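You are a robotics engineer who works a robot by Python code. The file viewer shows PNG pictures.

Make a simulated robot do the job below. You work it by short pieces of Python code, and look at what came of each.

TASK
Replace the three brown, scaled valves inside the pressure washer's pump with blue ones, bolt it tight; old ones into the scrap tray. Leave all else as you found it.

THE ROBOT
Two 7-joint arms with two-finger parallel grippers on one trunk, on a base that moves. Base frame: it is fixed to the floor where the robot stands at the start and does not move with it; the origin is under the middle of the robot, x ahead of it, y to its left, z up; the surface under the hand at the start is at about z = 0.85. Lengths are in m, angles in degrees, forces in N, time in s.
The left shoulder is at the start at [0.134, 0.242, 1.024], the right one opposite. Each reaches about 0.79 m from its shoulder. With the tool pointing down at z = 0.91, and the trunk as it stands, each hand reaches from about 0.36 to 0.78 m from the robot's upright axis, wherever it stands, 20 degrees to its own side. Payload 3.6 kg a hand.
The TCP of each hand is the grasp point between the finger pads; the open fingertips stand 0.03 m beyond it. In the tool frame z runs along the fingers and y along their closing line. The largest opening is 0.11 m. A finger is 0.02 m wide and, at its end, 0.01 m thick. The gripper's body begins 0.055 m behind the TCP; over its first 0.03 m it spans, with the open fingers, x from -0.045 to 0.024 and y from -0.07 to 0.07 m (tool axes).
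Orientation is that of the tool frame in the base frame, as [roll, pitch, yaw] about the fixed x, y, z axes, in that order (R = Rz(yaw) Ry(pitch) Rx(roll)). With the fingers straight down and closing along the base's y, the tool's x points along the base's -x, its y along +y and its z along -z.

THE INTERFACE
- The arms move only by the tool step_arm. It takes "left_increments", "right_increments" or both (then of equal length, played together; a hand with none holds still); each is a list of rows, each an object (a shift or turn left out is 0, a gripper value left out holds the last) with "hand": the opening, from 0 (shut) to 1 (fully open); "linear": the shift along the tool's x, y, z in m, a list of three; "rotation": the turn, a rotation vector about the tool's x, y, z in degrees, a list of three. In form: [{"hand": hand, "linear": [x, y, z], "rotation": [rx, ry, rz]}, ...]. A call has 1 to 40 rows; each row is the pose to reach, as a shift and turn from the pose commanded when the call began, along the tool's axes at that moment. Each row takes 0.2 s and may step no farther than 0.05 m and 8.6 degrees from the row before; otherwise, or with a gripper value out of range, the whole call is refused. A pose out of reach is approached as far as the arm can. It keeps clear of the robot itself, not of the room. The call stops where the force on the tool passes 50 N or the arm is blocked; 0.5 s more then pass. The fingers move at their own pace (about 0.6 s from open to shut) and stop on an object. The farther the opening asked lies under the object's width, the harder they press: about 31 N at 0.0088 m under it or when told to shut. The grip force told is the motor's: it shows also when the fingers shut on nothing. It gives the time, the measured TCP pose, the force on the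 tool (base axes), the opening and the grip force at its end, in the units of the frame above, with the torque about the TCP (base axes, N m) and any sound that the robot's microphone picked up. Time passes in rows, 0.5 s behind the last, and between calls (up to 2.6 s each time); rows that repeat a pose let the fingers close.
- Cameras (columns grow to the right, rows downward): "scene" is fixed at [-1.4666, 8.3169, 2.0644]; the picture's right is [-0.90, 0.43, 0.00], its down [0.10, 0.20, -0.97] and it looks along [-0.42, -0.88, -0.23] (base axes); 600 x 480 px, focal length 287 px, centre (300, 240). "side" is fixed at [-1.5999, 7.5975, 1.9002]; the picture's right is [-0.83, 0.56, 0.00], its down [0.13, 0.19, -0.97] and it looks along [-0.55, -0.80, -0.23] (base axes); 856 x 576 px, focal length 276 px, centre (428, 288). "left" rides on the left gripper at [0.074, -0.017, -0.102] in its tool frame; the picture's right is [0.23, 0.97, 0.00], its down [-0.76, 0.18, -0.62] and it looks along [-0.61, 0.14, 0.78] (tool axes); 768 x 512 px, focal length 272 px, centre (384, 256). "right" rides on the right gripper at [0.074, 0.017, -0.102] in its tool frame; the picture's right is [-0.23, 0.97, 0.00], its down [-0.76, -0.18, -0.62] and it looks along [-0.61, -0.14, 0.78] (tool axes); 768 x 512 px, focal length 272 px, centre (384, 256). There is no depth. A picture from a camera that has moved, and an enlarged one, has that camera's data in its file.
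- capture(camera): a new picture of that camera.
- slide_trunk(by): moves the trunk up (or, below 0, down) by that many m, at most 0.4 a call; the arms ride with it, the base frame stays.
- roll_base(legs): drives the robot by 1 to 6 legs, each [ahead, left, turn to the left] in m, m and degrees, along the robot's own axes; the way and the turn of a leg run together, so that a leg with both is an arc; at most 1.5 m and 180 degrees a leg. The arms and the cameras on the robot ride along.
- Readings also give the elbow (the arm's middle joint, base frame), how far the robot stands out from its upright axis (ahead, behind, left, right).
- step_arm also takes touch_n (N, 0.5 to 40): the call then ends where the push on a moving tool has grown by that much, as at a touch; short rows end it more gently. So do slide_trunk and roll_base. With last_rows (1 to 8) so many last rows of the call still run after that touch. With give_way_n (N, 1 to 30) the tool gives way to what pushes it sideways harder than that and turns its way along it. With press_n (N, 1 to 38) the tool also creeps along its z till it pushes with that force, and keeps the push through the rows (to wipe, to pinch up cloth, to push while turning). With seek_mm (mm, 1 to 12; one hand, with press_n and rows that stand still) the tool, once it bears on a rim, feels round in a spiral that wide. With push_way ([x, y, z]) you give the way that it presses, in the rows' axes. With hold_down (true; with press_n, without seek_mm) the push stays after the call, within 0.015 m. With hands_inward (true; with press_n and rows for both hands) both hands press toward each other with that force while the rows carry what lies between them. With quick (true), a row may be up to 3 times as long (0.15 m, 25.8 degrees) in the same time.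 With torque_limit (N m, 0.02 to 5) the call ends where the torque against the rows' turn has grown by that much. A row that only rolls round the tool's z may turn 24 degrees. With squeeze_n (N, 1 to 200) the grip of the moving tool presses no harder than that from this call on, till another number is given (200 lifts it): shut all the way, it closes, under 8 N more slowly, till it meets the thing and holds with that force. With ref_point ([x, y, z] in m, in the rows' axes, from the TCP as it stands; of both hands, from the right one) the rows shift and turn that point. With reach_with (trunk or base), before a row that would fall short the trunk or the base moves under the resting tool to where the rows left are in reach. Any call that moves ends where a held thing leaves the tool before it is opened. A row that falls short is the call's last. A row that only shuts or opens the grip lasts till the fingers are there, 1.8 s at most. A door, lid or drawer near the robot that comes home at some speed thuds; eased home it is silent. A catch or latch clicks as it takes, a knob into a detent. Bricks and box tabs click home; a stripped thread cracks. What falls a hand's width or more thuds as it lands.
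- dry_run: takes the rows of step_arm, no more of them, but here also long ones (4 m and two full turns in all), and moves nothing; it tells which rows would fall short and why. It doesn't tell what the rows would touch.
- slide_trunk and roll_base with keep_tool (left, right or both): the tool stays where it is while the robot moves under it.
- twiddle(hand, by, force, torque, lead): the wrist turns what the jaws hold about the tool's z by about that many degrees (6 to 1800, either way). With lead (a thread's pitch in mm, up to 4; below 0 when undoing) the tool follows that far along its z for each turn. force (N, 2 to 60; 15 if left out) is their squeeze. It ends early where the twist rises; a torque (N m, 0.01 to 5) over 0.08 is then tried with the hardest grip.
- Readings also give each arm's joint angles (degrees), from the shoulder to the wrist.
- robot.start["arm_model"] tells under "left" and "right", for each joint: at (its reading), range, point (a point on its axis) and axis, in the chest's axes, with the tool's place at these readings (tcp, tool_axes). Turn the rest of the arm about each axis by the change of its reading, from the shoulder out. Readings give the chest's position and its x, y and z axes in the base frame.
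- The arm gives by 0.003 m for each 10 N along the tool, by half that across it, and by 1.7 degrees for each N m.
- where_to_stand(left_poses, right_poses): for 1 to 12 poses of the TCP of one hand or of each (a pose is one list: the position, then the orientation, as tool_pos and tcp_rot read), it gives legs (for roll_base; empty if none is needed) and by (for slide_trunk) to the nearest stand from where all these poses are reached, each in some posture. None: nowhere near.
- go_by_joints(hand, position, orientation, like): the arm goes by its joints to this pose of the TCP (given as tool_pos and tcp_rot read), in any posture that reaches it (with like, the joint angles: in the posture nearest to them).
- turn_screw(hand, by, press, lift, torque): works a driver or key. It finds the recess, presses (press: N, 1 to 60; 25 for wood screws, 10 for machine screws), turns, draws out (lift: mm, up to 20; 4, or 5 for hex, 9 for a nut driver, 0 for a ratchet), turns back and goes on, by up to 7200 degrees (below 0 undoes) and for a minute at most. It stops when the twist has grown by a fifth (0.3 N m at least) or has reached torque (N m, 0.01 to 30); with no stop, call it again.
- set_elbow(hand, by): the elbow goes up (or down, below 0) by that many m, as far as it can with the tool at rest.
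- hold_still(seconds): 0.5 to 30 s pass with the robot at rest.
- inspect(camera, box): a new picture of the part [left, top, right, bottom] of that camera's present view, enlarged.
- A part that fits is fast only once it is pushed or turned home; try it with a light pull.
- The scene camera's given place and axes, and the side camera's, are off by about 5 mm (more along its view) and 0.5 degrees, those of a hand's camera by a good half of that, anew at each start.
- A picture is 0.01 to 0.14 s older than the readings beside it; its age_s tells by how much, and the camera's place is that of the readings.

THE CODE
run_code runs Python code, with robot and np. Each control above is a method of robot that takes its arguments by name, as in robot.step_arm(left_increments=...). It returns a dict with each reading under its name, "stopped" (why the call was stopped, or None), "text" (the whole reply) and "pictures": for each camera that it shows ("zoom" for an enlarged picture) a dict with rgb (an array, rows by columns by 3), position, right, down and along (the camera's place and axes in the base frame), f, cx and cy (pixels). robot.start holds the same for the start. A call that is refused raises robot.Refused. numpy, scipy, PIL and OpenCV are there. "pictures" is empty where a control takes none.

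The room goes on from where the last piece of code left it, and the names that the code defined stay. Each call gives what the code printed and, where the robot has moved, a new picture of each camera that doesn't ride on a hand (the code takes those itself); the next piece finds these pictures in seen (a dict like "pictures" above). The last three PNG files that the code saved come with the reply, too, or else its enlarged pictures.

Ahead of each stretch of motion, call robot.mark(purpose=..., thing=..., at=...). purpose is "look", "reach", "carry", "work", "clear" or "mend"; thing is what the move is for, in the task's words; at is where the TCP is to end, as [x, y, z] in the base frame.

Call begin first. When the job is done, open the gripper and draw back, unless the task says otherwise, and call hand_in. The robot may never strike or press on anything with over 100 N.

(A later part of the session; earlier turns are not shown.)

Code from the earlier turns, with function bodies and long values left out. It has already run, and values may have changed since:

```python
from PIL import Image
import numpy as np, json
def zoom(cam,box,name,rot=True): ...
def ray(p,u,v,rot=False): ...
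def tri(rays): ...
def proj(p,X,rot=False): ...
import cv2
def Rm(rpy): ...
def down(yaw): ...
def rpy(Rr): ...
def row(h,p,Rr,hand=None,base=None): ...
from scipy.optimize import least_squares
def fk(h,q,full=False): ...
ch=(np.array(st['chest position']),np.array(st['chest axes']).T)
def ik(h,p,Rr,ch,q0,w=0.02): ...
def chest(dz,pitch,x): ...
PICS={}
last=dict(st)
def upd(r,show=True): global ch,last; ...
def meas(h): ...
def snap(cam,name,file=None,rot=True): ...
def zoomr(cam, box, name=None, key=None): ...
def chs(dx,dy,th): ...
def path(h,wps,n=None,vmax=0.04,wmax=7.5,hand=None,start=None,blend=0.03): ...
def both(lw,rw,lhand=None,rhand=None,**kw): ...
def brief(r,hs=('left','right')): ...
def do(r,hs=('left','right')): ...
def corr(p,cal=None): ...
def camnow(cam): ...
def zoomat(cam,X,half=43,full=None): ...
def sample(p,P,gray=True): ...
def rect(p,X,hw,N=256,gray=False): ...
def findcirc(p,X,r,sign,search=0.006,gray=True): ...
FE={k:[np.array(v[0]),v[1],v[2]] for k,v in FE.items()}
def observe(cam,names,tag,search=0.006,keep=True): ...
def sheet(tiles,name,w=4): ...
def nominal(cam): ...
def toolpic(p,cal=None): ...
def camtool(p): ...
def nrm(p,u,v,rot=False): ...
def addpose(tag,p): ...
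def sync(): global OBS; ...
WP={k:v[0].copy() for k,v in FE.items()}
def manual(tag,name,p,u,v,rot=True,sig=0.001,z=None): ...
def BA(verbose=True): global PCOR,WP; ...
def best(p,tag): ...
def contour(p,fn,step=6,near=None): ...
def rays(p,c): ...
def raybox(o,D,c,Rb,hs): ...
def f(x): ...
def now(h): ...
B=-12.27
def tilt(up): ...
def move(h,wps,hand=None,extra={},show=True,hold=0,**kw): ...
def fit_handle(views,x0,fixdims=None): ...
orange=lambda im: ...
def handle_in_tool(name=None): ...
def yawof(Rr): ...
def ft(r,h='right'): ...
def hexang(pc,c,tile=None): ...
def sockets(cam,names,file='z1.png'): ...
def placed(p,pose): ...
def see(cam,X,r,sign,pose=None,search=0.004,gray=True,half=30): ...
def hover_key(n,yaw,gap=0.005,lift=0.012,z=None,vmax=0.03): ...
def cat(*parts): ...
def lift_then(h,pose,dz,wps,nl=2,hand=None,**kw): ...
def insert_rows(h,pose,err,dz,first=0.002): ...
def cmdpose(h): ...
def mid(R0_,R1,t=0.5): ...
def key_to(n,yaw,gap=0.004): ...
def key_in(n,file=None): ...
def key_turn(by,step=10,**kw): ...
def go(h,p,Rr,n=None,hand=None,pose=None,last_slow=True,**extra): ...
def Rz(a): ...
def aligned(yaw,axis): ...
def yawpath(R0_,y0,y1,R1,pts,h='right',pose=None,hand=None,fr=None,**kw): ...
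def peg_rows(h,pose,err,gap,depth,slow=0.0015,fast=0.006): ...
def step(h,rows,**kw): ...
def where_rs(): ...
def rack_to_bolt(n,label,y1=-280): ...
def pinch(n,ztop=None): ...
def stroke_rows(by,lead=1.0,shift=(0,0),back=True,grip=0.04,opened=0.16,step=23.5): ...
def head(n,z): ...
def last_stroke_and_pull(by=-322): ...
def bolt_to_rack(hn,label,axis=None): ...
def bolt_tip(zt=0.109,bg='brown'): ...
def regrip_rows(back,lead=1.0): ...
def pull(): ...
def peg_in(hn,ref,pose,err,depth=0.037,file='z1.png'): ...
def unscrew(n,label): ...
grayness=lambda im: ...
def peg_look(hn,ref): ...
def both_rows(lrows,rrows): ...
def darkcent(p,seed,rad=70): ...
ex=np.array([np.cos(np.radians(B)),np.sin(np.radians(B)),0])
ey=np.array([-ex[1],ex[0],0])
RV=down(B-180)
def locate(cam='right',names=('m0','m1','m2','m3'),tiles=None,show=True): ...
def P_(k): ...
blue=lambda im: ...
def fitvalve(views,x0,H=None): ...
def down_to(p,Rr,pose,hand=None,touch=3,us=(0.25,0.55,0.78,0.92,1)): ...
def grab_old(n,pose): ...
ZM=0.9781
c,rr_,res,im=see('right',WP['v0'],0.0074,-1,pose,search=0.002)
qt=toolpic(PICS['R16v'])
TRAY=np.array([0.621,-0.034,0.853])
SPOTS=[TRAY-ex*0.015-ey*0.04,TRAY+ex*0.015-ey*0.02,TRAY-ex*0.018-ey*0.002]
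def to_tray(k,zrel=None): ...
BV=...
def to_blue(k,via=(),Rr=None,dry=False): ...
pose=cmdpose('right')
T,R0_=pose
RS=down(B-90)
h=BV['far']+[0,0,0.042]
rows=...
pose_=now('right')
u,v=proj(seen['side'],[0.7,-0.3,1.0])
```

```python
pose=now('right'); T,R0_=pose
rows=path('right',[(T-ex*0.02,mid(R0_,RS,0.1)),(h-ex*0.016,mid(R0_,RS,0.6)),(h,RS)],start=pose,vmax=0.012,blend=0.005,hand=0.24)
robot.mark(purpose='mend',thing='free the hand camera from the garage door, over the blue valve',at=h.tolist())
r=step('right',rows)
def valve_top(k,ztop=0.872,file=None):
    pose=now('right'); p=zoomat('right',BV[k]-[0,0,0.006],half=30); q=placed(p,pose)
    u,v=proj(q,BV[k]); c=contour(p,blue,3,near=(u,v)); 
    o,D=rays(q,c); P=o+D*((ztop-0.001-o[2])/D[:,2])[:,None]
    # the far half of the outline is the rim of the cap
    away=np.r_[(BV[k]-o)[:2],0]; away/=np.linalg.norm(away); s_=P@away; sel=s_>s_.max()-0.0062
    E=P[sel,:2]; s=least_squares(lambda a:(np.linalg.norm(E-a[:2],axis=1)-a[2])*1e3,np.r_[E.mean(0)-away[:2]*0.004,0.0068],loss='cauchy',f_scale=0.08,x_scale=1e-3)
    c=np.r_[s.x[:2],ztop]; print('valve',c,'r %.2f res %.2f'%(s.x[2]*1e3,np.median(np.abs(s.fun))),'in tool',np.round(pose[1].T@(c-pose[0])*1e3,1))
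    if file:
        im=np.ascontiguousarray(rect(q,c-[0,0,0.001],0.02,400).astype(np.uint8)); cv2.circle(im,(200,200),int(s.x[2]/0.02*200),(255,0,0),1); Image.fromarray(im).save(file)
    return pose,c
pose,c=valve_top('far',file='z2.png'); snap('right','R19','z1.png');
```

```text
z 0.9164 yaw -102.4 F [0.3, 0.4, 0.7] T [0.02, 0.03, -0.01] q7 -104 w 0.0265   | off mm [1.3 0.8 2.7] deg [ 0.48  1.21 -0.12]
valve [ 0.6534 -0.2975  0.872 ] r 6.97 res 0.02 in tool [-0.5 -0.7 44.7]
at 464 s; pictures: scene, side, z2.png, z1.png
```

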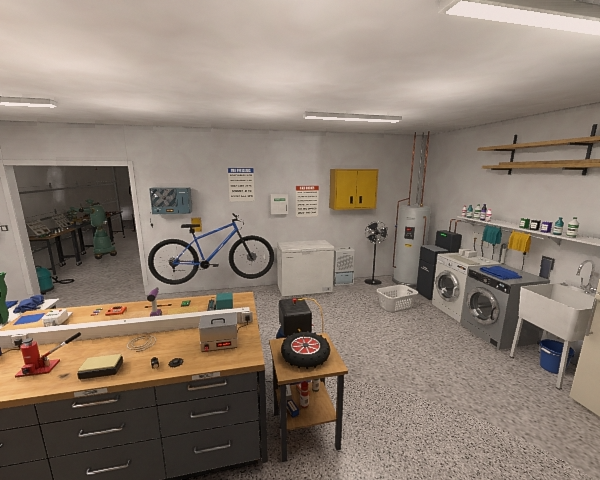

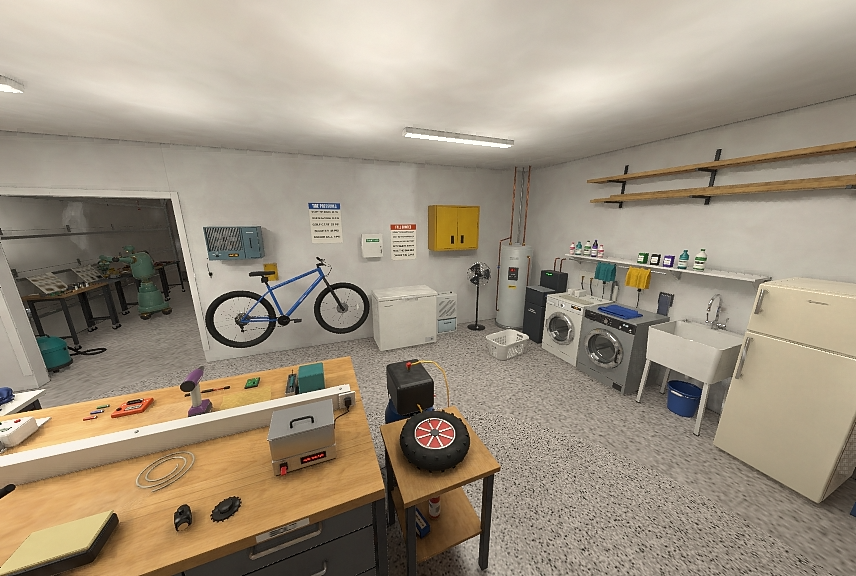

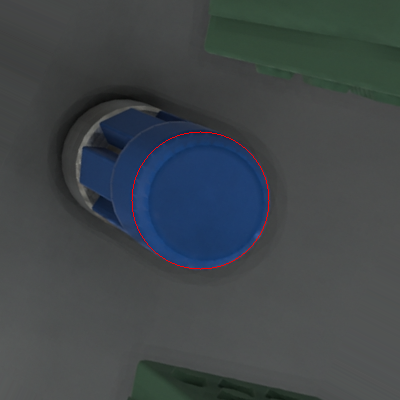

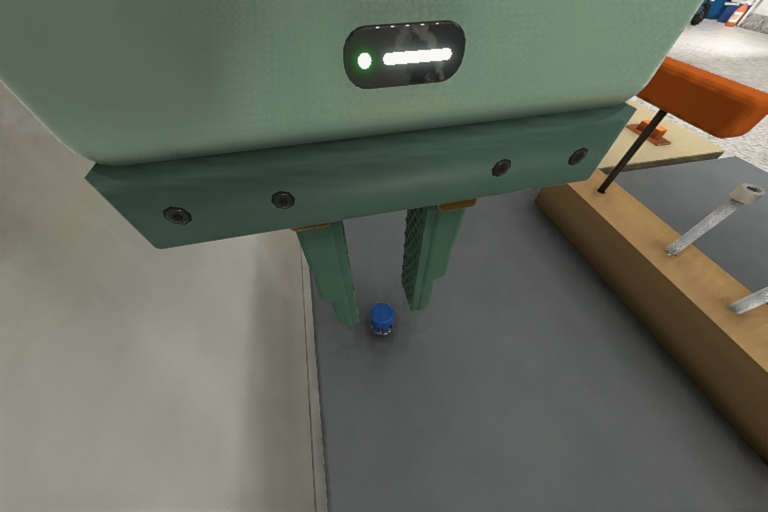

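```python
def grab_blue(k,pose,c,Rr):
    tg=c+[0,0,0.0245]
    robot.mark(purpose='reach',thing='blue valve',at=tg.tolist())
    r=down_to(tg,Rr,pose,hand=0.22,us=(0.3,0.6,0.85,1)); assert not r.get('stopped')
    pose,c=valve_top(k); d=c+[0,0,0.0245]-pose[0]; d=np.where(np.abs(d)>0.0006,d*0.7,0); assert np.abs(d).max()<0.004
    r=step('right',[row('right',pose[0]+d,pose[1],base=pose),row('right',pose[0]+d,pose[1],0.05,base=pose)])
    print('grip',r['right_grip_force']); assert 0.011<r['right_grip_width']<0.0155
    return now('right')
def blue_to_bore(n,pose,via):
    T,R0_=pose; ax=R0_.T@np.array([0,0,-1.0]); Rr=aligned(B-180,ax); tg=WP[n]+[0,0,0.0465+0.008]
    robot.mark(purpose='carry',thing='blue valve into its bore',at=(WP[n]+[0,0,0.0325]).tolist())
    wps=[(T+[0,0,0.04],R0_)]+[(np.array(p),mid(R0_,Rr,f_)) for p,f_ in via]+[(tg+[0,0,0.018],Rr),(tg,Rr)]
    rows=path('right',wps,start=pose,vmax=0.035,blend=0.02); rows.insert(-1,{'linear':(0.3*np.array(rows[-2]['linear'])+0.7*np.array(rows[-1]['linear'])).tolist(),'rotation':rows[-1]['rotation']})
    t=robot.dry_run(right_increments=rows)['text']; assert t=='every row is in reach',t
    return step('right',rows)
g=grab_blue('far',pose,c,RS); print(g[0],rpy(g[1]))
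blue_to_bore('v0',g,[((0.60,-0.23,1.01),0.1),((0.47,-0.03,1.055),0.8)])
snap('right','R20','z1.png'); zoomr('right',[330,275,435,345],'z2.png','R20v');
```

```text
z 0.8960 yaw -102.0 F [0.5, -0.3, -1.4] T [-0.02, 0.0, 0.0] q7 -101 w 0.0245   | off mm [-0.1 -0.1 -0.3] deg [-0.18 -0.01  0.29]
valve [ 0.6533 -0.2964  0.872 ] r 6.87 res 0.03 in tool [ 1.3 -0.3 24.2]
z 0.8959 yaw -102.0 F [0.8, 0.6, -0.2] T [0.0, 0.01, 0.01] q7 -100 w 0.0127   | off mm [ 1.1 -0.5  0.3] deg [-0.02  0.02 -0.  ]
grip 23.0
[ 0.6543 -0.2973  0.8965] [179.9688195161066, 0.19234046812264247, 78.02245072278706]
z 1.0330 yaw 167.8 F [1.3, -0.2, -0.6] T [0.03, 0.0, -0.01] q7 77 w 0.0127   | off mm [-2.6 -0.5  0.6] deg [ 0.35 -0.22  0.1 ]
at 470 s; pictures: scene, side, z1.png, z2.png
```

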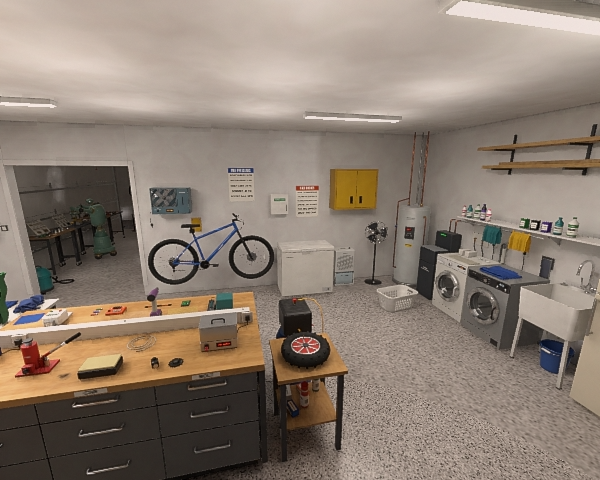

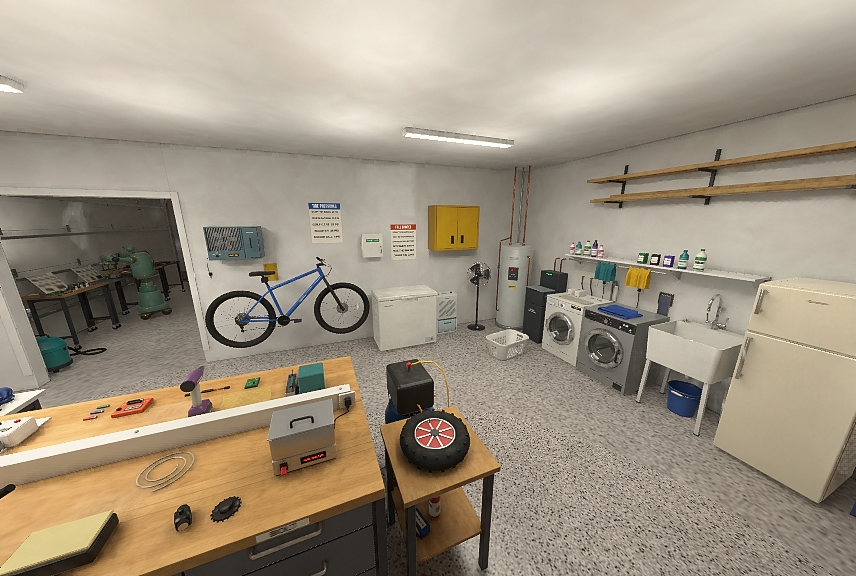

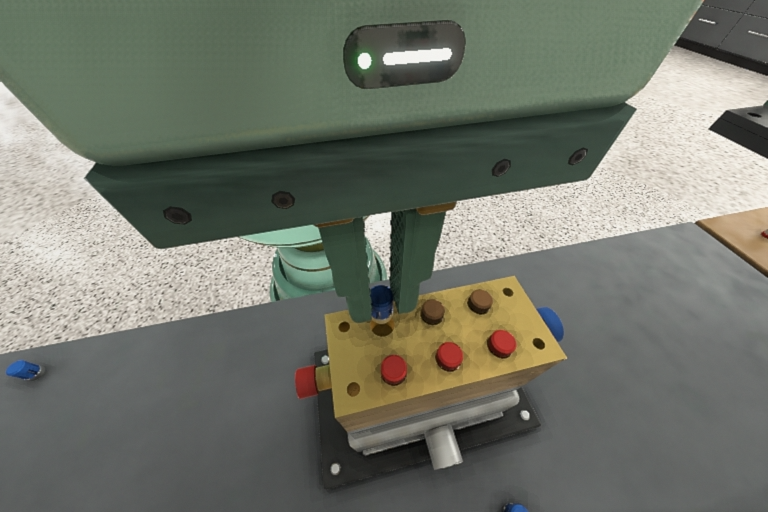

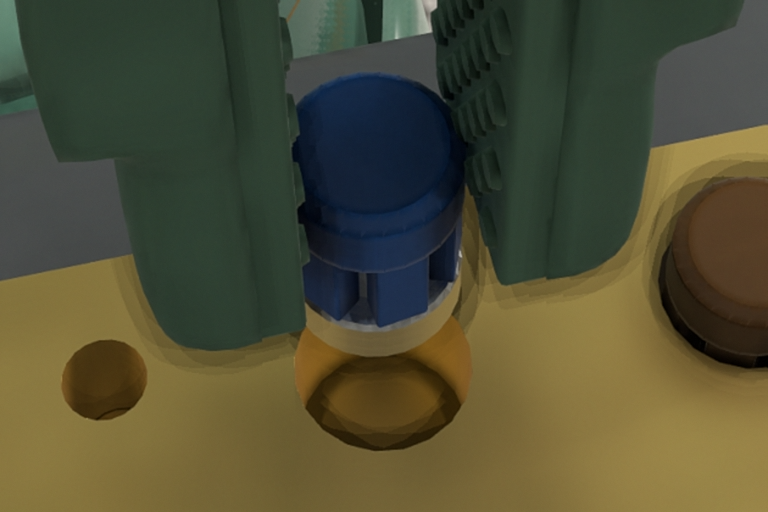

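```python
def held_valve(ztop=0.025):
    p=zoomr('right',[345,275,420,325]); q=toolpic(p)
    img=np.asarray(p['rgb']).astype(np.float32); c=contour(p,lambda im:(im[...,2]>1.6*im[...,0])&(im[...,2]>1.25*im[...,1])&(im[...,2]>25),3,near=proj(q,[0,0,0.026]))
    o,D=rays(q,c); P=o+D*((ztop+0.001-o[2])/D[:,2])[:,None]
    away=-np.r_[o[:2],0]/np.linalg.norm(o[:2]); s_=P@away; E=P[s_>s_.max()-0.0035,:2]
    s=least_squares(lambda a:(np.linalg.norm(E-a[:2],axis=1)-0.007)*1e3,E.mean(0)-away[:2]*0.005,loss='cauchy',f_scale=0.08,x_scale=1e-3)
    return np.r_[s.x,ztop]
def seat_valve(n,zb,axis=(0,0,1)):
    top=held_valve(zb-0.0213); vb=top+np.array(axis)*0.0213; print('valve bottom in tool',np.round(vb*1e3,1))
    for it in range(3):
        pose=locate(); err=WP[n]-pose[0]-pose[1]@vb; print('err mm',np.round(err*1e3,2))
        if err[2]>-0.004 and np.hypot(*err[:2])<0.0006: break
        T,R0_=pose; dz=min(0,err[2]+0.002)
        step('right',[row('right',T+np.r_[err[:2]*0.8,dz*u],R0_,base=pose) for u in((0.5,0.85,1) if dz<-0.003 else (1,))])
    else:
        pose=locate(); err=WP[n]-pose[0]-pose[1]@vb; print('err mm',np.round(err*1e3,2))
    T,R0_=pose; gap=-err[2]
    zs=list(np.arange(0.001,gap+0.003,0.0012))+list(np.arange(gap+0.004,gap+0.0161,0.002))
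    r=step('right',[row('right',T+np.r_[err[:2]*0.7,-z],R0_,base=pose) for z in zs],touch_n=6)
    pose=locate(); err=WP[n]-pose[0]-pose[1]@vb; print('depth mm',np.round(err*1e3,2))
    return pose,err,vb
pose,err,vb=seat_valve('v0',0.0463)
zoomr('right',[330,275,435,345],'z2.png');
```

```text
valve bottom in tool [-0.9  0.  46.3]
landmarks 4 pose fix mm [ 0.22  0.84 -0.11] yaw -0.00 res 0.03
err mm [ 3.24 -0.77 -8.66]
z 1.0255 yaw 167.7 F [-0.6, 0.5, -0.3] T [0.04, 0.01, 0.02] q7 77 w 0.0127   | off mm [ 1.2  1.4 -0.9] deg [-0.03  0.05  0.  ]
landmarks 4 pose fix mm [-0.32 -0.57  0.63] yaw -0.01 res 0.02
err mm [-0.02 -0.16 -1.78]
z 1.0094 yaw 167.7 F [-1.5, -0.5, 1.1] T [-0.02, 0.06, -0.02] q7 78 w 0.0127 stopped in row 11 (right hand): the force on the tool changed by as much  | off mm [-0.1 -0.3  2.2] deg [-0.09  0.04 -0.05]
landmarks 4 pose fix mm [ 0.1  -0.54  0.12] yaw 0.04 res 0.04
depth mm [-0.34  0.35 14.27]
at 474 s; pictures: scene, side, z2.png
```

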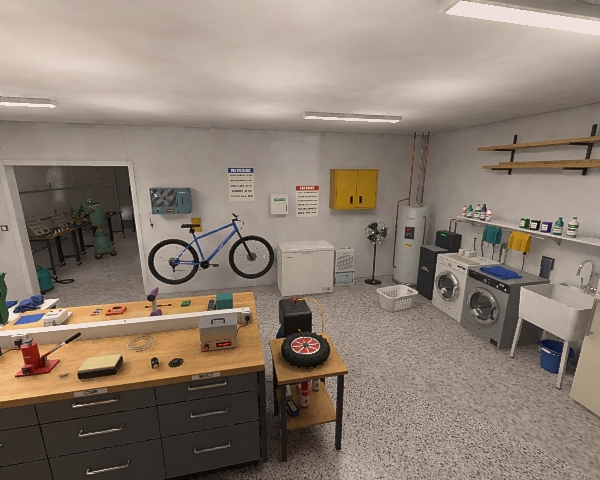

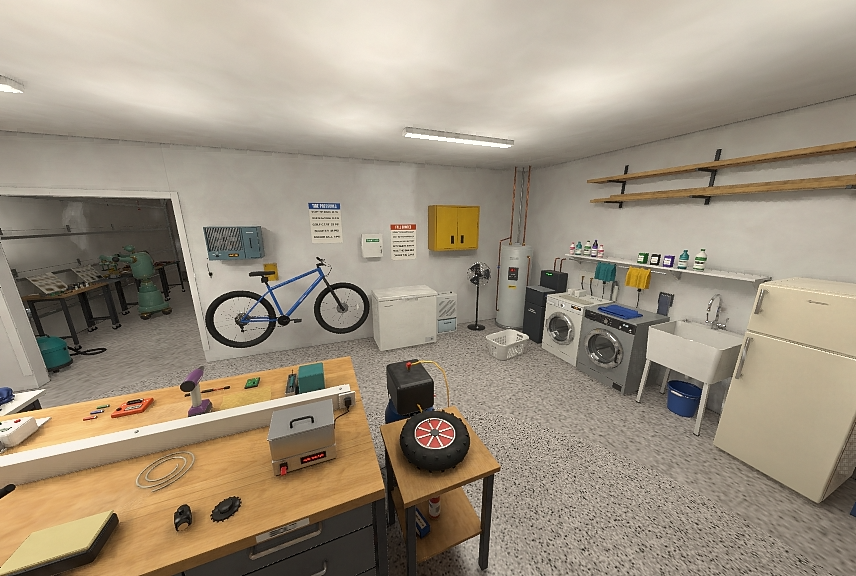

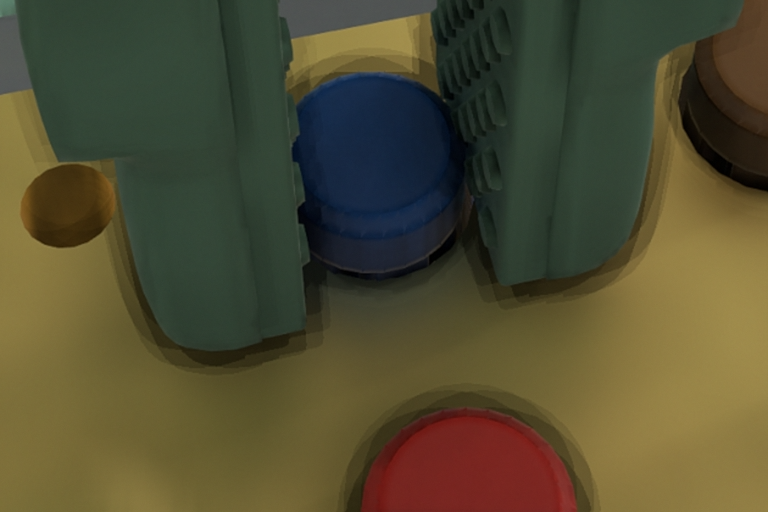

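```python
def hop_to(n,pose):
    T,R0_=pose; h=WP[n]+[0,0,0.043]
    robot.mark(purpose='reach',thing='brown valve',at=(WP[n]+[0,0,0.0312]).tolist())
    rows=[{'hand':0.19}]+[row('right',p,mid(R0_,RV,u),base=pose) for p,u in((T+[0,0,0.006],0),(T+[0,0,0.013],0.2),(0.6*T+0.4*h+[0,0,0.009],0.6),(0.15*T+0.85*h+[0,0,0.003],1),(h,1))]
    step('right',rows); return locate()
pose=hop_to('v1',pose); zoomr('right',[290,270,500,410],'z1.png')
r=grab_old('v1',pose); zoomr('right',[330,275,435,345],'z2.png')
assert not r.get('stopped')
def drop_in_tray(k):
    r=to_tray(k,0.052); assert not r.get('stopped')
    pose=now('right')
    return step('right',[row('right',pose[0]-[0,0,z],pose[1],base=pose) for z in np.arange(0.002,0.0105,0.0015)],touch_n=2)
drop_in_tray(1); snap('right','R21','z3.png');
```

```text
z 1.0194 yaw 167.4 F [-0.4, 1.0, -0.6] T [0.02, 0.02, -0.01] q7 77 w 0.0207   | off mm [-0.3  0.1 -1.2] deg [-0.18  0.05 -0.27]
landmarks 4 pose fix mm [-0.01 -0.06  0.31] yaw 0.07 res 0.04
z 1.0088 yaw 167.4 F [-1.0, -0.3, 0.2] T [0.0, 0.0, -0.01] q7 78 w 0.0207   | off mm [1.3 0.9 0.5] deg [-0.09  0.05 -0.18]
landmarks 4 pose fix mm [-0.2  -0.58 -0.13] yaw -0.01 res 0.03
bore in tool [-0.9  0.6 31.3]
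z 1.0101 yaw 167.7 F [0.1, 0.5, 0.9] T [-0.04, -0.06, -0.03] q7 78 w 0.0124   | off mm [-0.4  0.1  0.9] deg [ 0.27 -0.1   0.29]
z 1.0400 yaw 167.7 F [-1.0, 0.0, 0.1] T [0.01, -0.04, 0.0] q7 76 w 0.0124   | off mm [ 0.8 -0.5 -0.9] deg [-0.08 -0.02  0.01]
z 0.9044 yaw 167.7 F [0.0, 0.2, 0.3] T [-0.02, 0.01, -0.02] q7 26 w 0.0124   | off mm [-1.9 -0.3 -0.7] deg [ 0.11 -0.09  0.06]
z 0.8998 yaw 167.7 F [-0.1, -0.7, 0.3] T [0.01, 0.0, -0.01] q7 26 w 0.0124 stopped in row 5 (right hand): the force on the tool changed by as much as  | off mm [0.1 0.2 4.9] deg [ 0.02 -0.06 -0.01]
at 485 s; pictures: scene, side, z1.png, z2.png, z3.png
```

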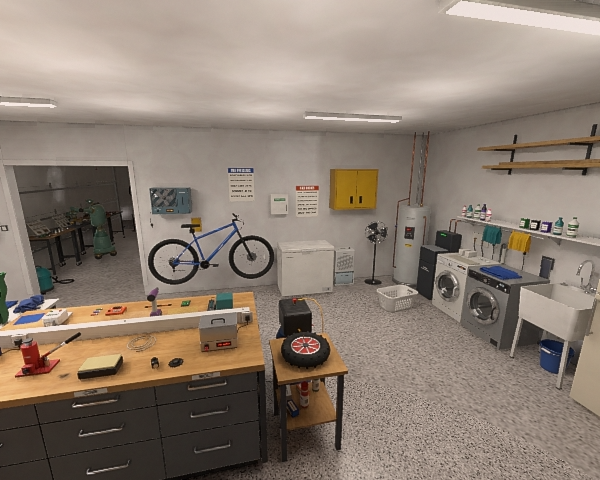

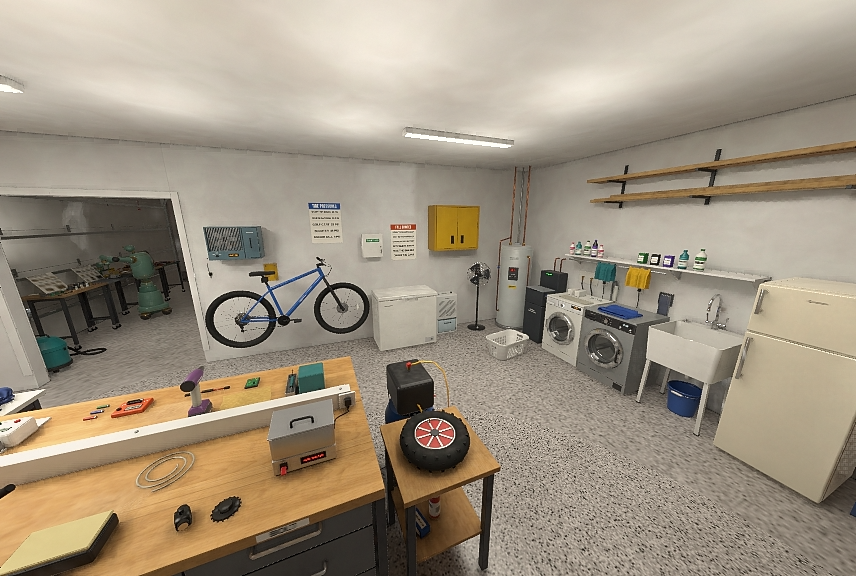

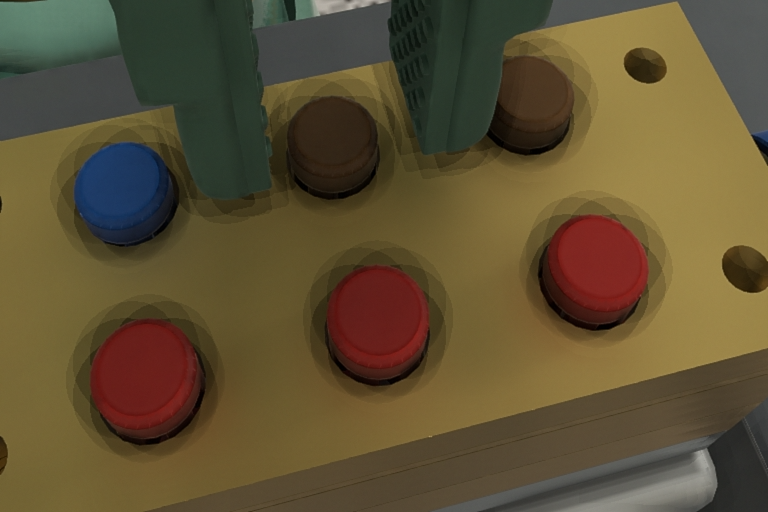

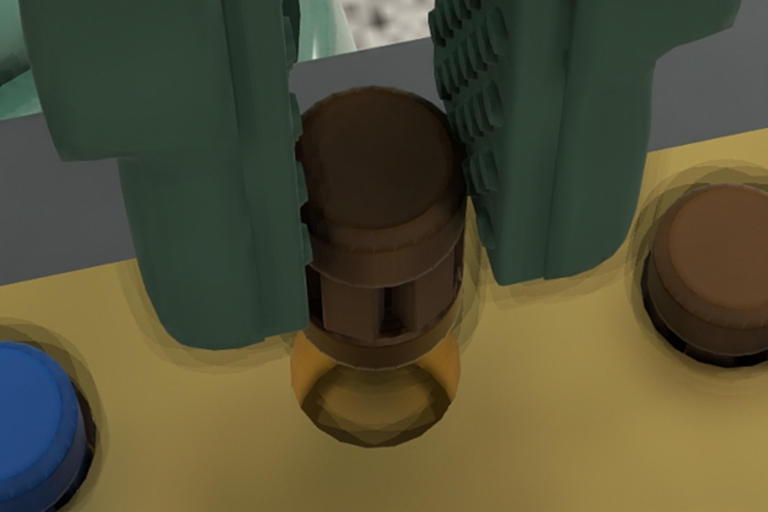

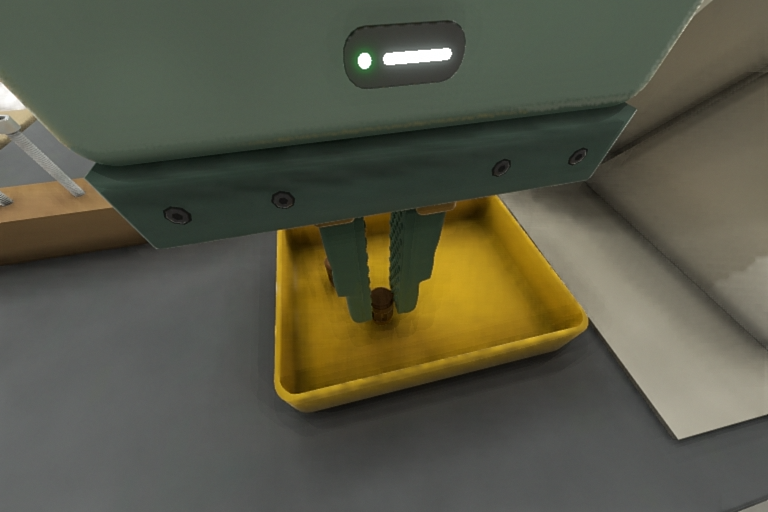

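```python
print(last['stands out'],last['right_tool_pos'],last['robot x, y, heading'])
def bp(a,b,z): return ex*a+ey*b+np.array([0,0,z])
print(ex@BV['back'],ey@BV['back'], ex@now('right')[0], ey@now('right')[0])
r=to_blue('back',via=[bp(0.50,0.10,0.955),bp(0.48,0.17,0.955)])
snap('right','R22','z1.png'); pose,c=valve_top('back',ztop=0.8713,file='z2.png')
```

```text
[0.706, 0.294, 0.595, 0.39] [0.6308, -0.0578, 0.8998] [0.0209, 0.1015, -0.3]
0.47669555665478963 0.24183090428144263 0.6273032741401653 0.07825691627051043
every row is in reach
z 0.9120 yaw 167.8 F [0.0, 0.0, 0.7] T [-0.01, 0.0, 0.02] q7 57 w 0.0261   | off mm [ 0.5 -0.5 -0.2] deg [-0.23  0.33  0.17]
valve [0.5165 0.1344 0.8713] r 6.96 res 0.02 in tool [-0.9  0.1 40.5]
at 488 s; pictures: scene, side, z1.png, z2.png
```

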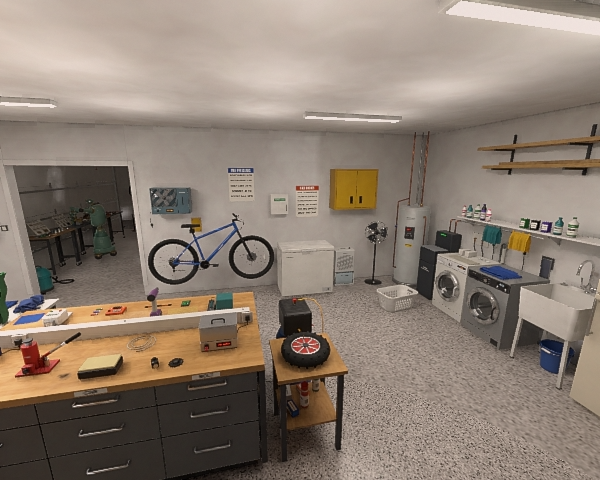

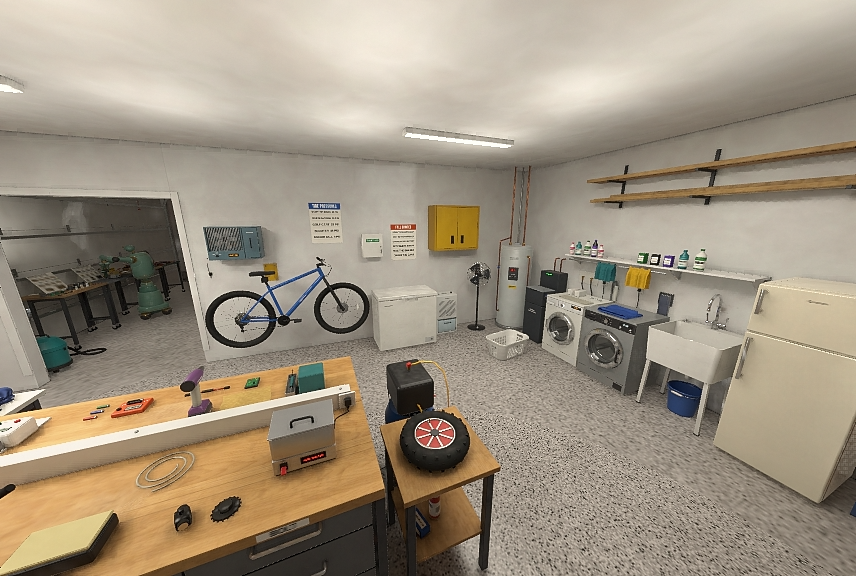

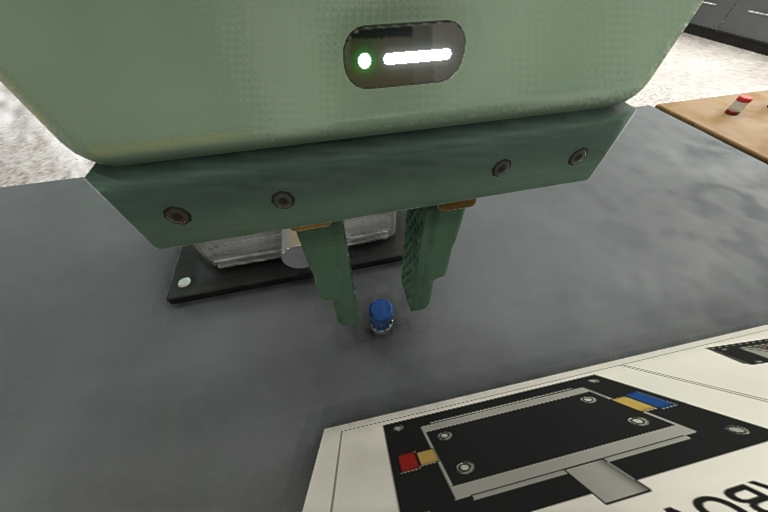

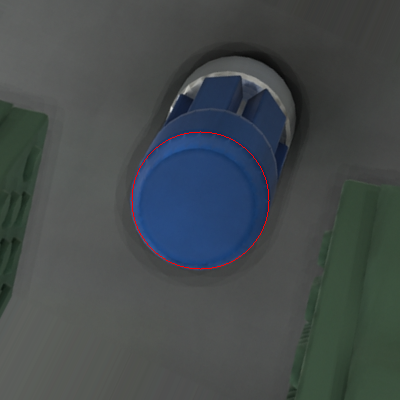

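```python
def grab_blue(k,pose,c,Rr):
    tg=c+[0,0,0.0250]
    robot.mark(purpose='reach',thing='blue valve',at=tg.tolist())
    r=down_to(tg,Rr,pose,hand=0.22,us=(0.3,0.6,0.85,1)); assert not r.get('stopped')
    pose,c=valve_top(k,ztop=0.8713); d=c+[0,0,0.0250]-pose[0]; d=np.where(np.abs(d)>0.0008,d*0.6,0); assert np.abs(d).max()<0.004
    r=step('right',[row('right',pose[0]+d,pose[1],base=pose),row('right',pose[0]+d,pose[1],0.05,base=pose)])
    print('grip',r['right_grip_force']); assert 0.011<r['right_grip_width']<0.0155
    return now('right')
g=grab_blue('back',pose,c,RV); print(g[0],rpy(g[1]))
r=blue_to_bore('v1',g,[(g[0]+[0,0,0.11],0.3),(g[0]-ex*0.03+[0,0,0.155],0.6)]); assert not r.get('stopped')
zoomr('right',[330,275,435,345],'z1.png')
pose,err,vb=seat_valve('v1',g[0][2]-0.85)
zoomr('right',[330,275,435,345],'z2.png');
```

```text
z 0.8960 yaw 167.3 F [-0.3, 1.3, -0.1] T [0.01, -0.01, 0.0] q7 58 w 0.0243   | off mm [ 0.7  0.6 -0.7] deg [ 0.07 -0.17 -0.4 ]
valve [0.5168 0.135  0.8713] r 6.87 res 0.02 in tool [-0.5  0.1 24.3]
z 0.8965 yaw 167.3 F [-0.5, -0.3, 0.2] T [-0.01, 0.01, -0.03] q7 58 w 0.0129   | off mm [ 0.1 -0.5  0.5] deg [-0.01  0.01  0.01]
grip 23.8
[0.5174 0.1344 0.8961] [-179.90958005245037, -0.15018702058325714, -12.666223518084816]
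z 1.0321 yaw 167.7 F [-0.2, 0.1, 0.0] T [-0.04, -0.02, 0.01] q7 76 w 0.0129   | off mm [-0.8 -0.8 -0.2] deg [0.26 0.15 0.07]
valve bottom in tool [-0.6  0.1 46.1]
landmarks 4 pose fix mm [0.2  0.22 1.2 ] yaw 0.04 res 0.04
err mm [ 1.23  0.31 -9.38]
z 1.0266 yaw 167.7 F [0.4, 0.0, 0.4] T [0.0, 0.0, 0.03] q7 77 w 0.0129   | off mm [0.7 0.  1.1] deg [ 0.01 -0.13 -0.02]
landmarks 4 pose fix mm [-0.02 -0.35 -0.29] yaw 0.07 res 0.06
err mm [-0.36  0.63 -1.65]
z 1.0256 yaw 167.7 F [0.2, 0.6, -0.6] T [0.02, 0.0, 0.01] q7 77 w 0.0129   | off mm [ 0.4 -0.3 -0.5] deg [ 0.02  0.08 -0.01]
landmarks 4 pose fix mm [-0.28  0.16  0.59] yaw 0.06 res 0.05
err mm [-0.13 -0.07 -2.03]
z 1.0093 yaw 167.8 F [0.4, -2.0, 4.5] T [-0.09, -0.01, 0.01] q7 78 w 0.0129   | off mm [-1.1  1.   2.4] deg [-0.19 -0.03  0.03]
landmarks 4 pose fix mm [ 0.9  -0.21  0.05] yaw 0.03 res 0.03
depth mm [-0.14 -0.49 14.16]
at 497 s; pictures: scene, side, z1.png, z2.png
```

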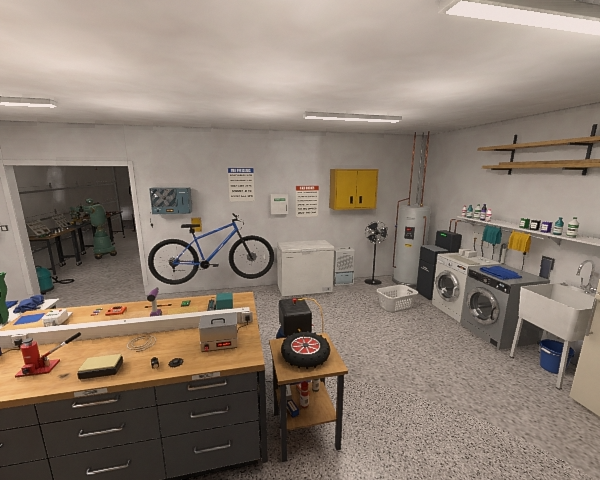

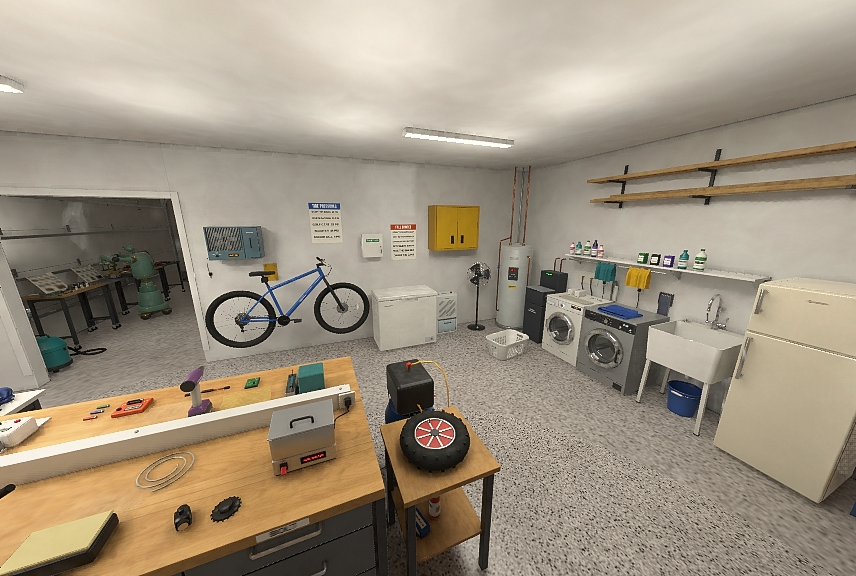

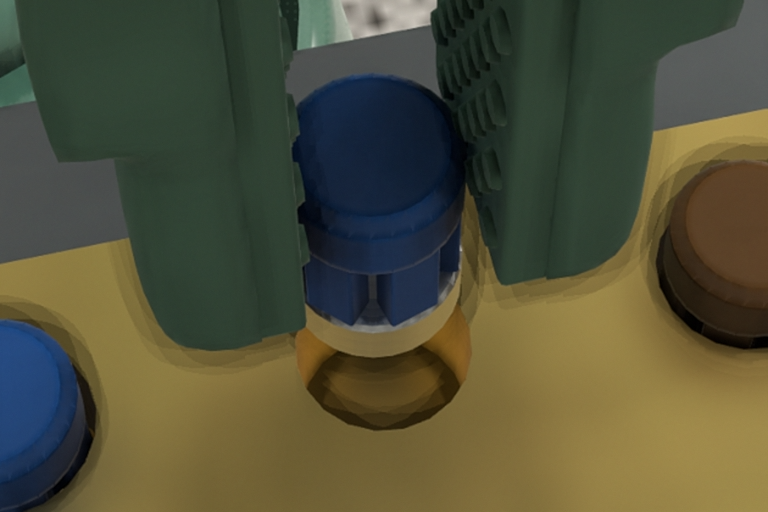

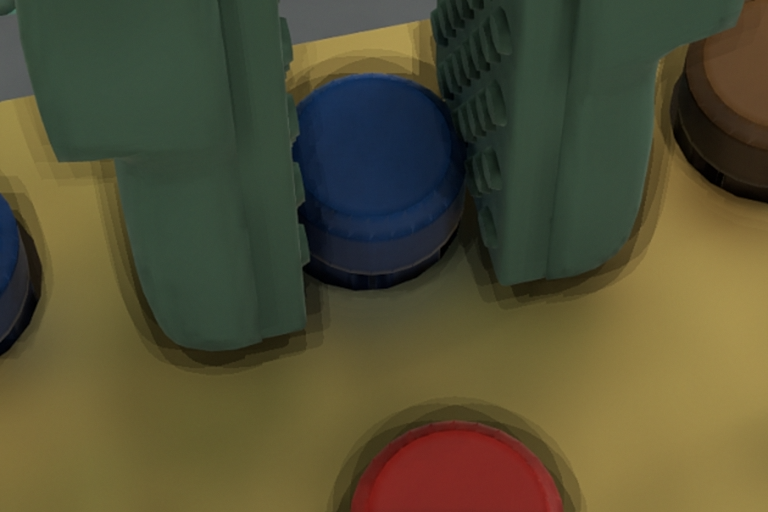

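```python
pose=hop_to('v2',cmdpose('right')); zoomr('right',[240,270,450,410],'z1.png')
r=grab_old('v2',pose); zoomr('right',[330,275,435,345],'z2.png')
assert not r.get('stopped')
drop_in_tray(2); snap('right','R23','z3.png')
pose=now('right')
for yw in (B-180,B-150,B-120,B-90,B-210):
    print(yw,robot.dry_run(right_increments=[row('right',p,down(y),base=pose) for p,y in ((pose[0]+[0,0,0.09],B-180),((0.35,-0.2,1.0),yw),(BV['near']+[0,0,0.07],yw),(BV['near']+[0,0,0.024],yw))])['text'])
    print(ik('right',BV['near']+[0,0,0.025],down(yw),ch,last['right_joint angles'],w=0.1))
```

```text
z 1.0209 yaw 168.0 F [0.7, 0.1, 0.3] T [0.02, -0.02, -0.02] q7 76 w 0.0208   | off mm [ 0.  -0.8 -1.6] deg [-0.03  0.02  0.23]
landmarks 3 pose fix mm [-0.11  0.05  0.13] yaw -0.06 res 0.03
z 1.0085 yaw 167.9 F [-1.2, -0.1, 0.1] T [0.02, 0.01, 0.0] q7 77 w 0.0208   | off mm [ 0.1  0.7 -0.6] deg [-0.16 -0.03  0.11]
landmarks 3 pose fix mm [0.48 0.06 0.85] yaw 0.00 res 0.04
bore in tool [-0.6  0.8 31.3]
z 1.0099 yaw 168.0 F [-0.1, 0.3, 1.7] T [-0.02, 0.02, -0.01] q7 76 w 0.0125   | off mm [0.8 0.1 1.8] deg [-0.05  0.08  0.04]
z 1.0384 yaw 167.9 F [1.2, 0.0, 0.4] T [0.01, -0.02, -0.02] q7 75 w 0.0125   | off mm [-0.3 -0.7 -1.7] deg [ 0.09 -0.07 -0.  ]
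z 0.9049 yaw 167.5 F [0.0, 0.6, -1.1] T [-0.05, -0.01, 0.0] q7 35 w 0.0125   | off mm [-1.8  1.6 -0.2] deg [ 0.18 -0.29 -0.2 ]
z 0.8987 yaw 167.4 F [0.1, -0.1, 1.0] T [-0.05, -0.03, -0.05] q7 35 w 0.0125 stopped in row 6 (right hand): the force on the tool changed by as much a | off mm [ 0.6 -2.7  3.6] deg [-0.06 -0.01 -0.09]
-192.27 right hand would fall short: row 3, 4 (row 3: joint 4 at its end (1 is at the shoulder); short by 0.102 m and 0.0 degrees; the last pose is in reach with the trunk moved by 0.1 m; with reach_with the robot looks for a place from which the rows are in reach)
(array([ 126.5681,   93.0164, -147.    ,  144.    , -133.7487,   90.1023,   38.7551]), np.float64(4.002174643730489))
-162.27 right hand would fall short: row 3, 4 (row 3: joint 4 at its end (1 is at the shoulder); short by 0.102 m and 0.0 degrees; the last pose is in reach with the trunk moved by 0.1 m; with reach_with the robot looks for a place from which the rows are in reach)
(array([ 126.5668,   93.021 , -147.    ,  144.    , -133.747 ,   90.1036,    8.7497]), np.float64(4.005154486147507))
-132.27 right hand would fall short: row 3, 4 (row 3: joint 4 at its end (1 is at the shoulder); short by 0.102 m and 0.0 degrees; the last pose is in reach with the trunk moved by 0.1 m; with reach_with the robot looks for a place from which the rows are in reach)
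(array([ 126.5693,   93.0382, -147.    ,  144.    , -133.75  ,   90.1133,  -21.2698]), np.float64(4.007389746569874))
-102.27 right hand would fall short: row 3, 4 (row 3: joint 4 at its end (1 is at the shoulder); short by 0.101 m and 0.0 degrees; the last pose is in reach with the trunk moved by 0.1 m; with reach_with the robot looks for a place from which the rows are in reach)
(array([ 126.5749,   93.0634, -147.    ,  144.    , -133.7571,   90.1288,  -51.2979]), np.float64(4.008280722345098))
-222.27 right hand would fall short: row 3, 4 (row 3: joint 4 at its end (1 is at the shoulder); short by 0.102 m and 0.0 degrees; the last pose is in reach with the trunk moved by 0.1 m; with reach_with the robot looks for a place from which the rows are in reach)
(array([ 126.5728,   93.0252, -147.    ,  144.    , -133.7547,   90.1095,   68.7454]), np.float64(3.9992490041991204))
at 508 s; pictures: scene, side, z1.png, z2.png, z3.png
```

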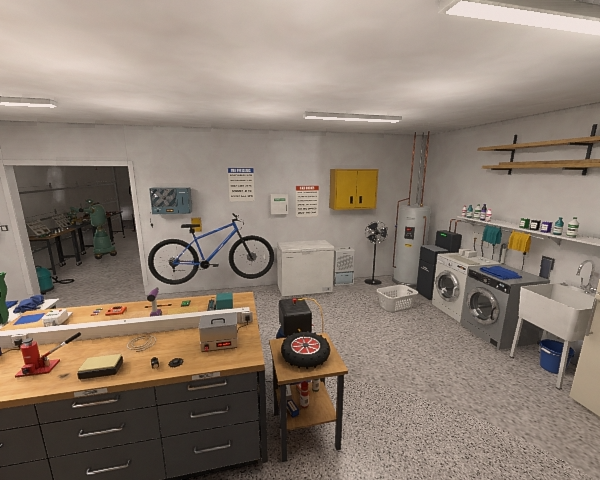

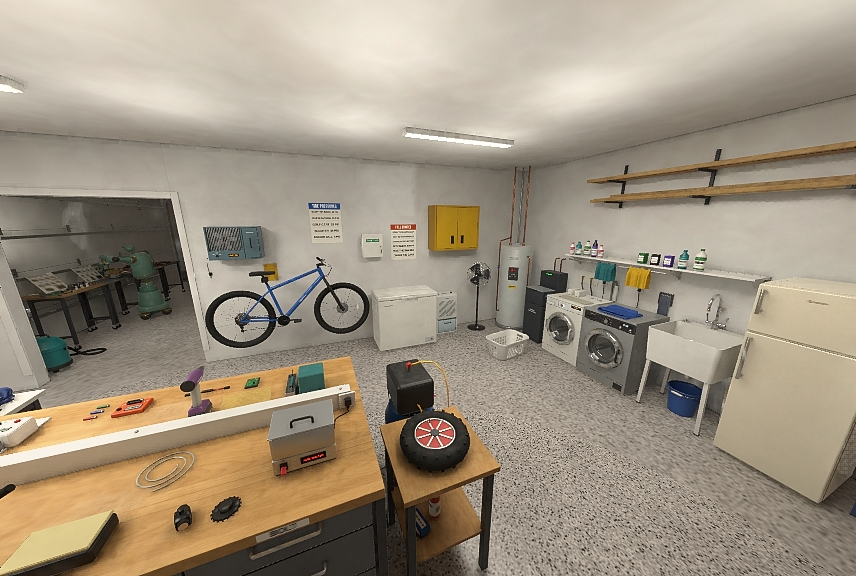

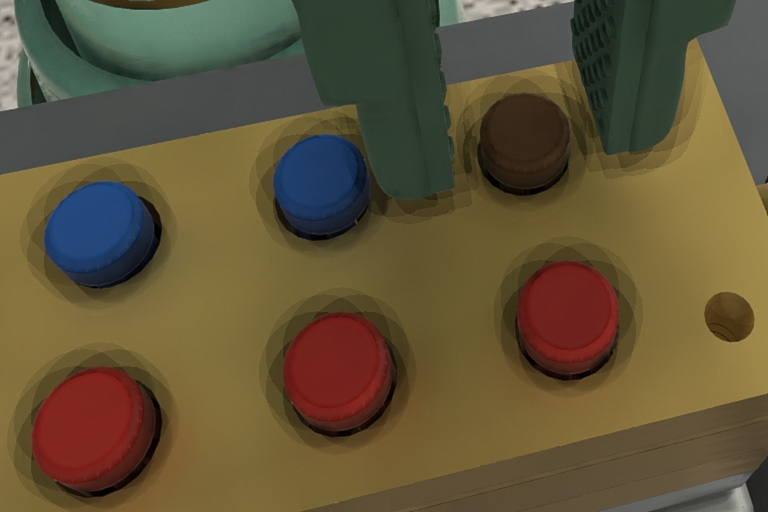

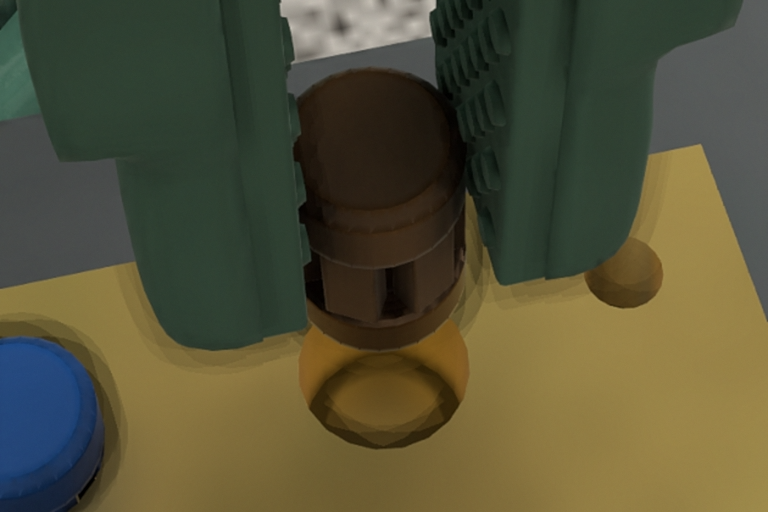

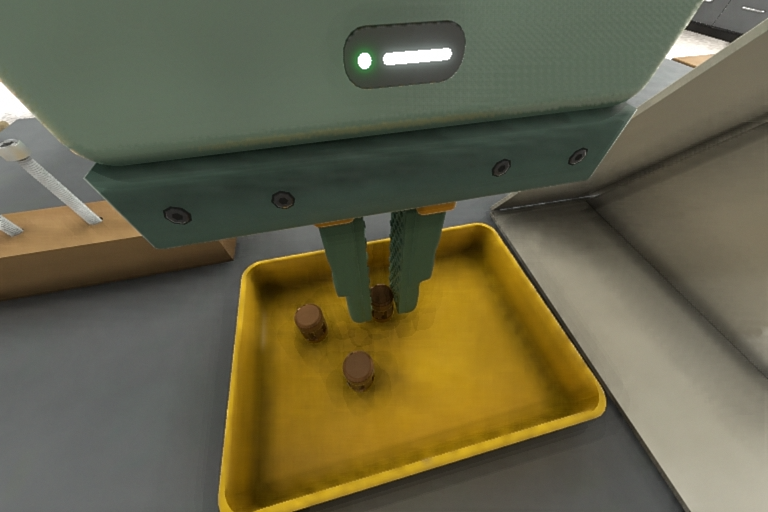

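```python
robot.mark(purpose='clear',thing='brown valve in the scrap tray',at=(now('right')[0]+[0,0,0.14]).tolist())
r=upd(robot.step_arm(right_increments=[{'hand':0.24}]),False)
r=upd(robot.slide_trunk(by=0.14,keep_tool='left'))
snap('right','R24','z1.png')
pose=now('right'); T,R0_=pose; h=BV['near']+[0,0,0.04]
rows=path('right',[((0.42,-0.10,1.02),RV),(h+[0.02,0.005,0.03],RV),(h,RV)],start=pose,vmax=0.035,blend=0.03,hand=0.24)
print(len(rows),robot.dry_run(right_increments=rows+[row('right',h-[0,0,0.016],RV,base=pose)])['text'])
q=last['right_joint angles']
for p in ((0.42,-0.10,1.02),h+[0.02,0.005,0.03],h):
    q,e=ik('right',p,RV,ch,q,w=0.1); P,A,pts=fk('right',q,True); print(np.round(q),round(e,2),'elbow',ch[0]+ch[1]@pts[3])
```

```text
clock: 511.4
left_tool_pos: [0.4172, 0.4191, 1.0701]
left_tcp_rot: [-180.0, 0.0, -102.0]
left_contact_force: [0.7, -0.6, -1.9]
left_wrist_torque: [-0.02, 0.02, -0.02]
left_grip_width: 0.0579
left_grip_force: 30.9
left_joint angles: [102.9, 64.7, -114.3, 115.1, -118.7, 88.4, -78.0]
left_elbow: [0.2166, 0.6111, 1.342]
right_tool_pos: [0.6014, -0.0338, 1.0388]
right_tcp_rot: [-179.8, -0.2, -12.5]
right_contact_force: [-0.2, -0.7, 0.3]
right_wrist_torque: [0.0, 0.0, -0.02]
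right_grip_width: 0.0263
right_grip_force: 0.1
right_joint angles: [90.5, 13.8, -106.8, 54.4, -107.6, 88.3, 26.4]
right_elbow: [0.3711, -0.1922, 1.2995]
trunk travel left (down, up): [-0.438, 0.325]
robot x, y, heading: [0.0209, 0.1015, -0.3]
stands out: [0.676, 0.294, 0.585, 0.364]
chest position: [0.039, 0.0998, 1.3249]
chest axes: [[0.9986, -0.0001, -0.0527], [0.0001, 1.0, -0.0002], [0.0527, 0.0002, 0.9986]]
stops so far: 1, the hardest at 69 N
15 every row is in reach
[  88.   46. -105.  113. -127.   88.   55.] 0.0 elbow [ 0.2939 -0.3464  1.2942]
[  44.   78.  -84.  135. -152.   81.   53.] 0.0 elbow [ 0.1223 -0.4407  1.2541]
[  34.   77.  -82.  133. -157.   76.   56.] 0.0 elbow [ 0.1122 -0.44    1.2435]
at 511 s; pictures: scene, side, z1.png
```

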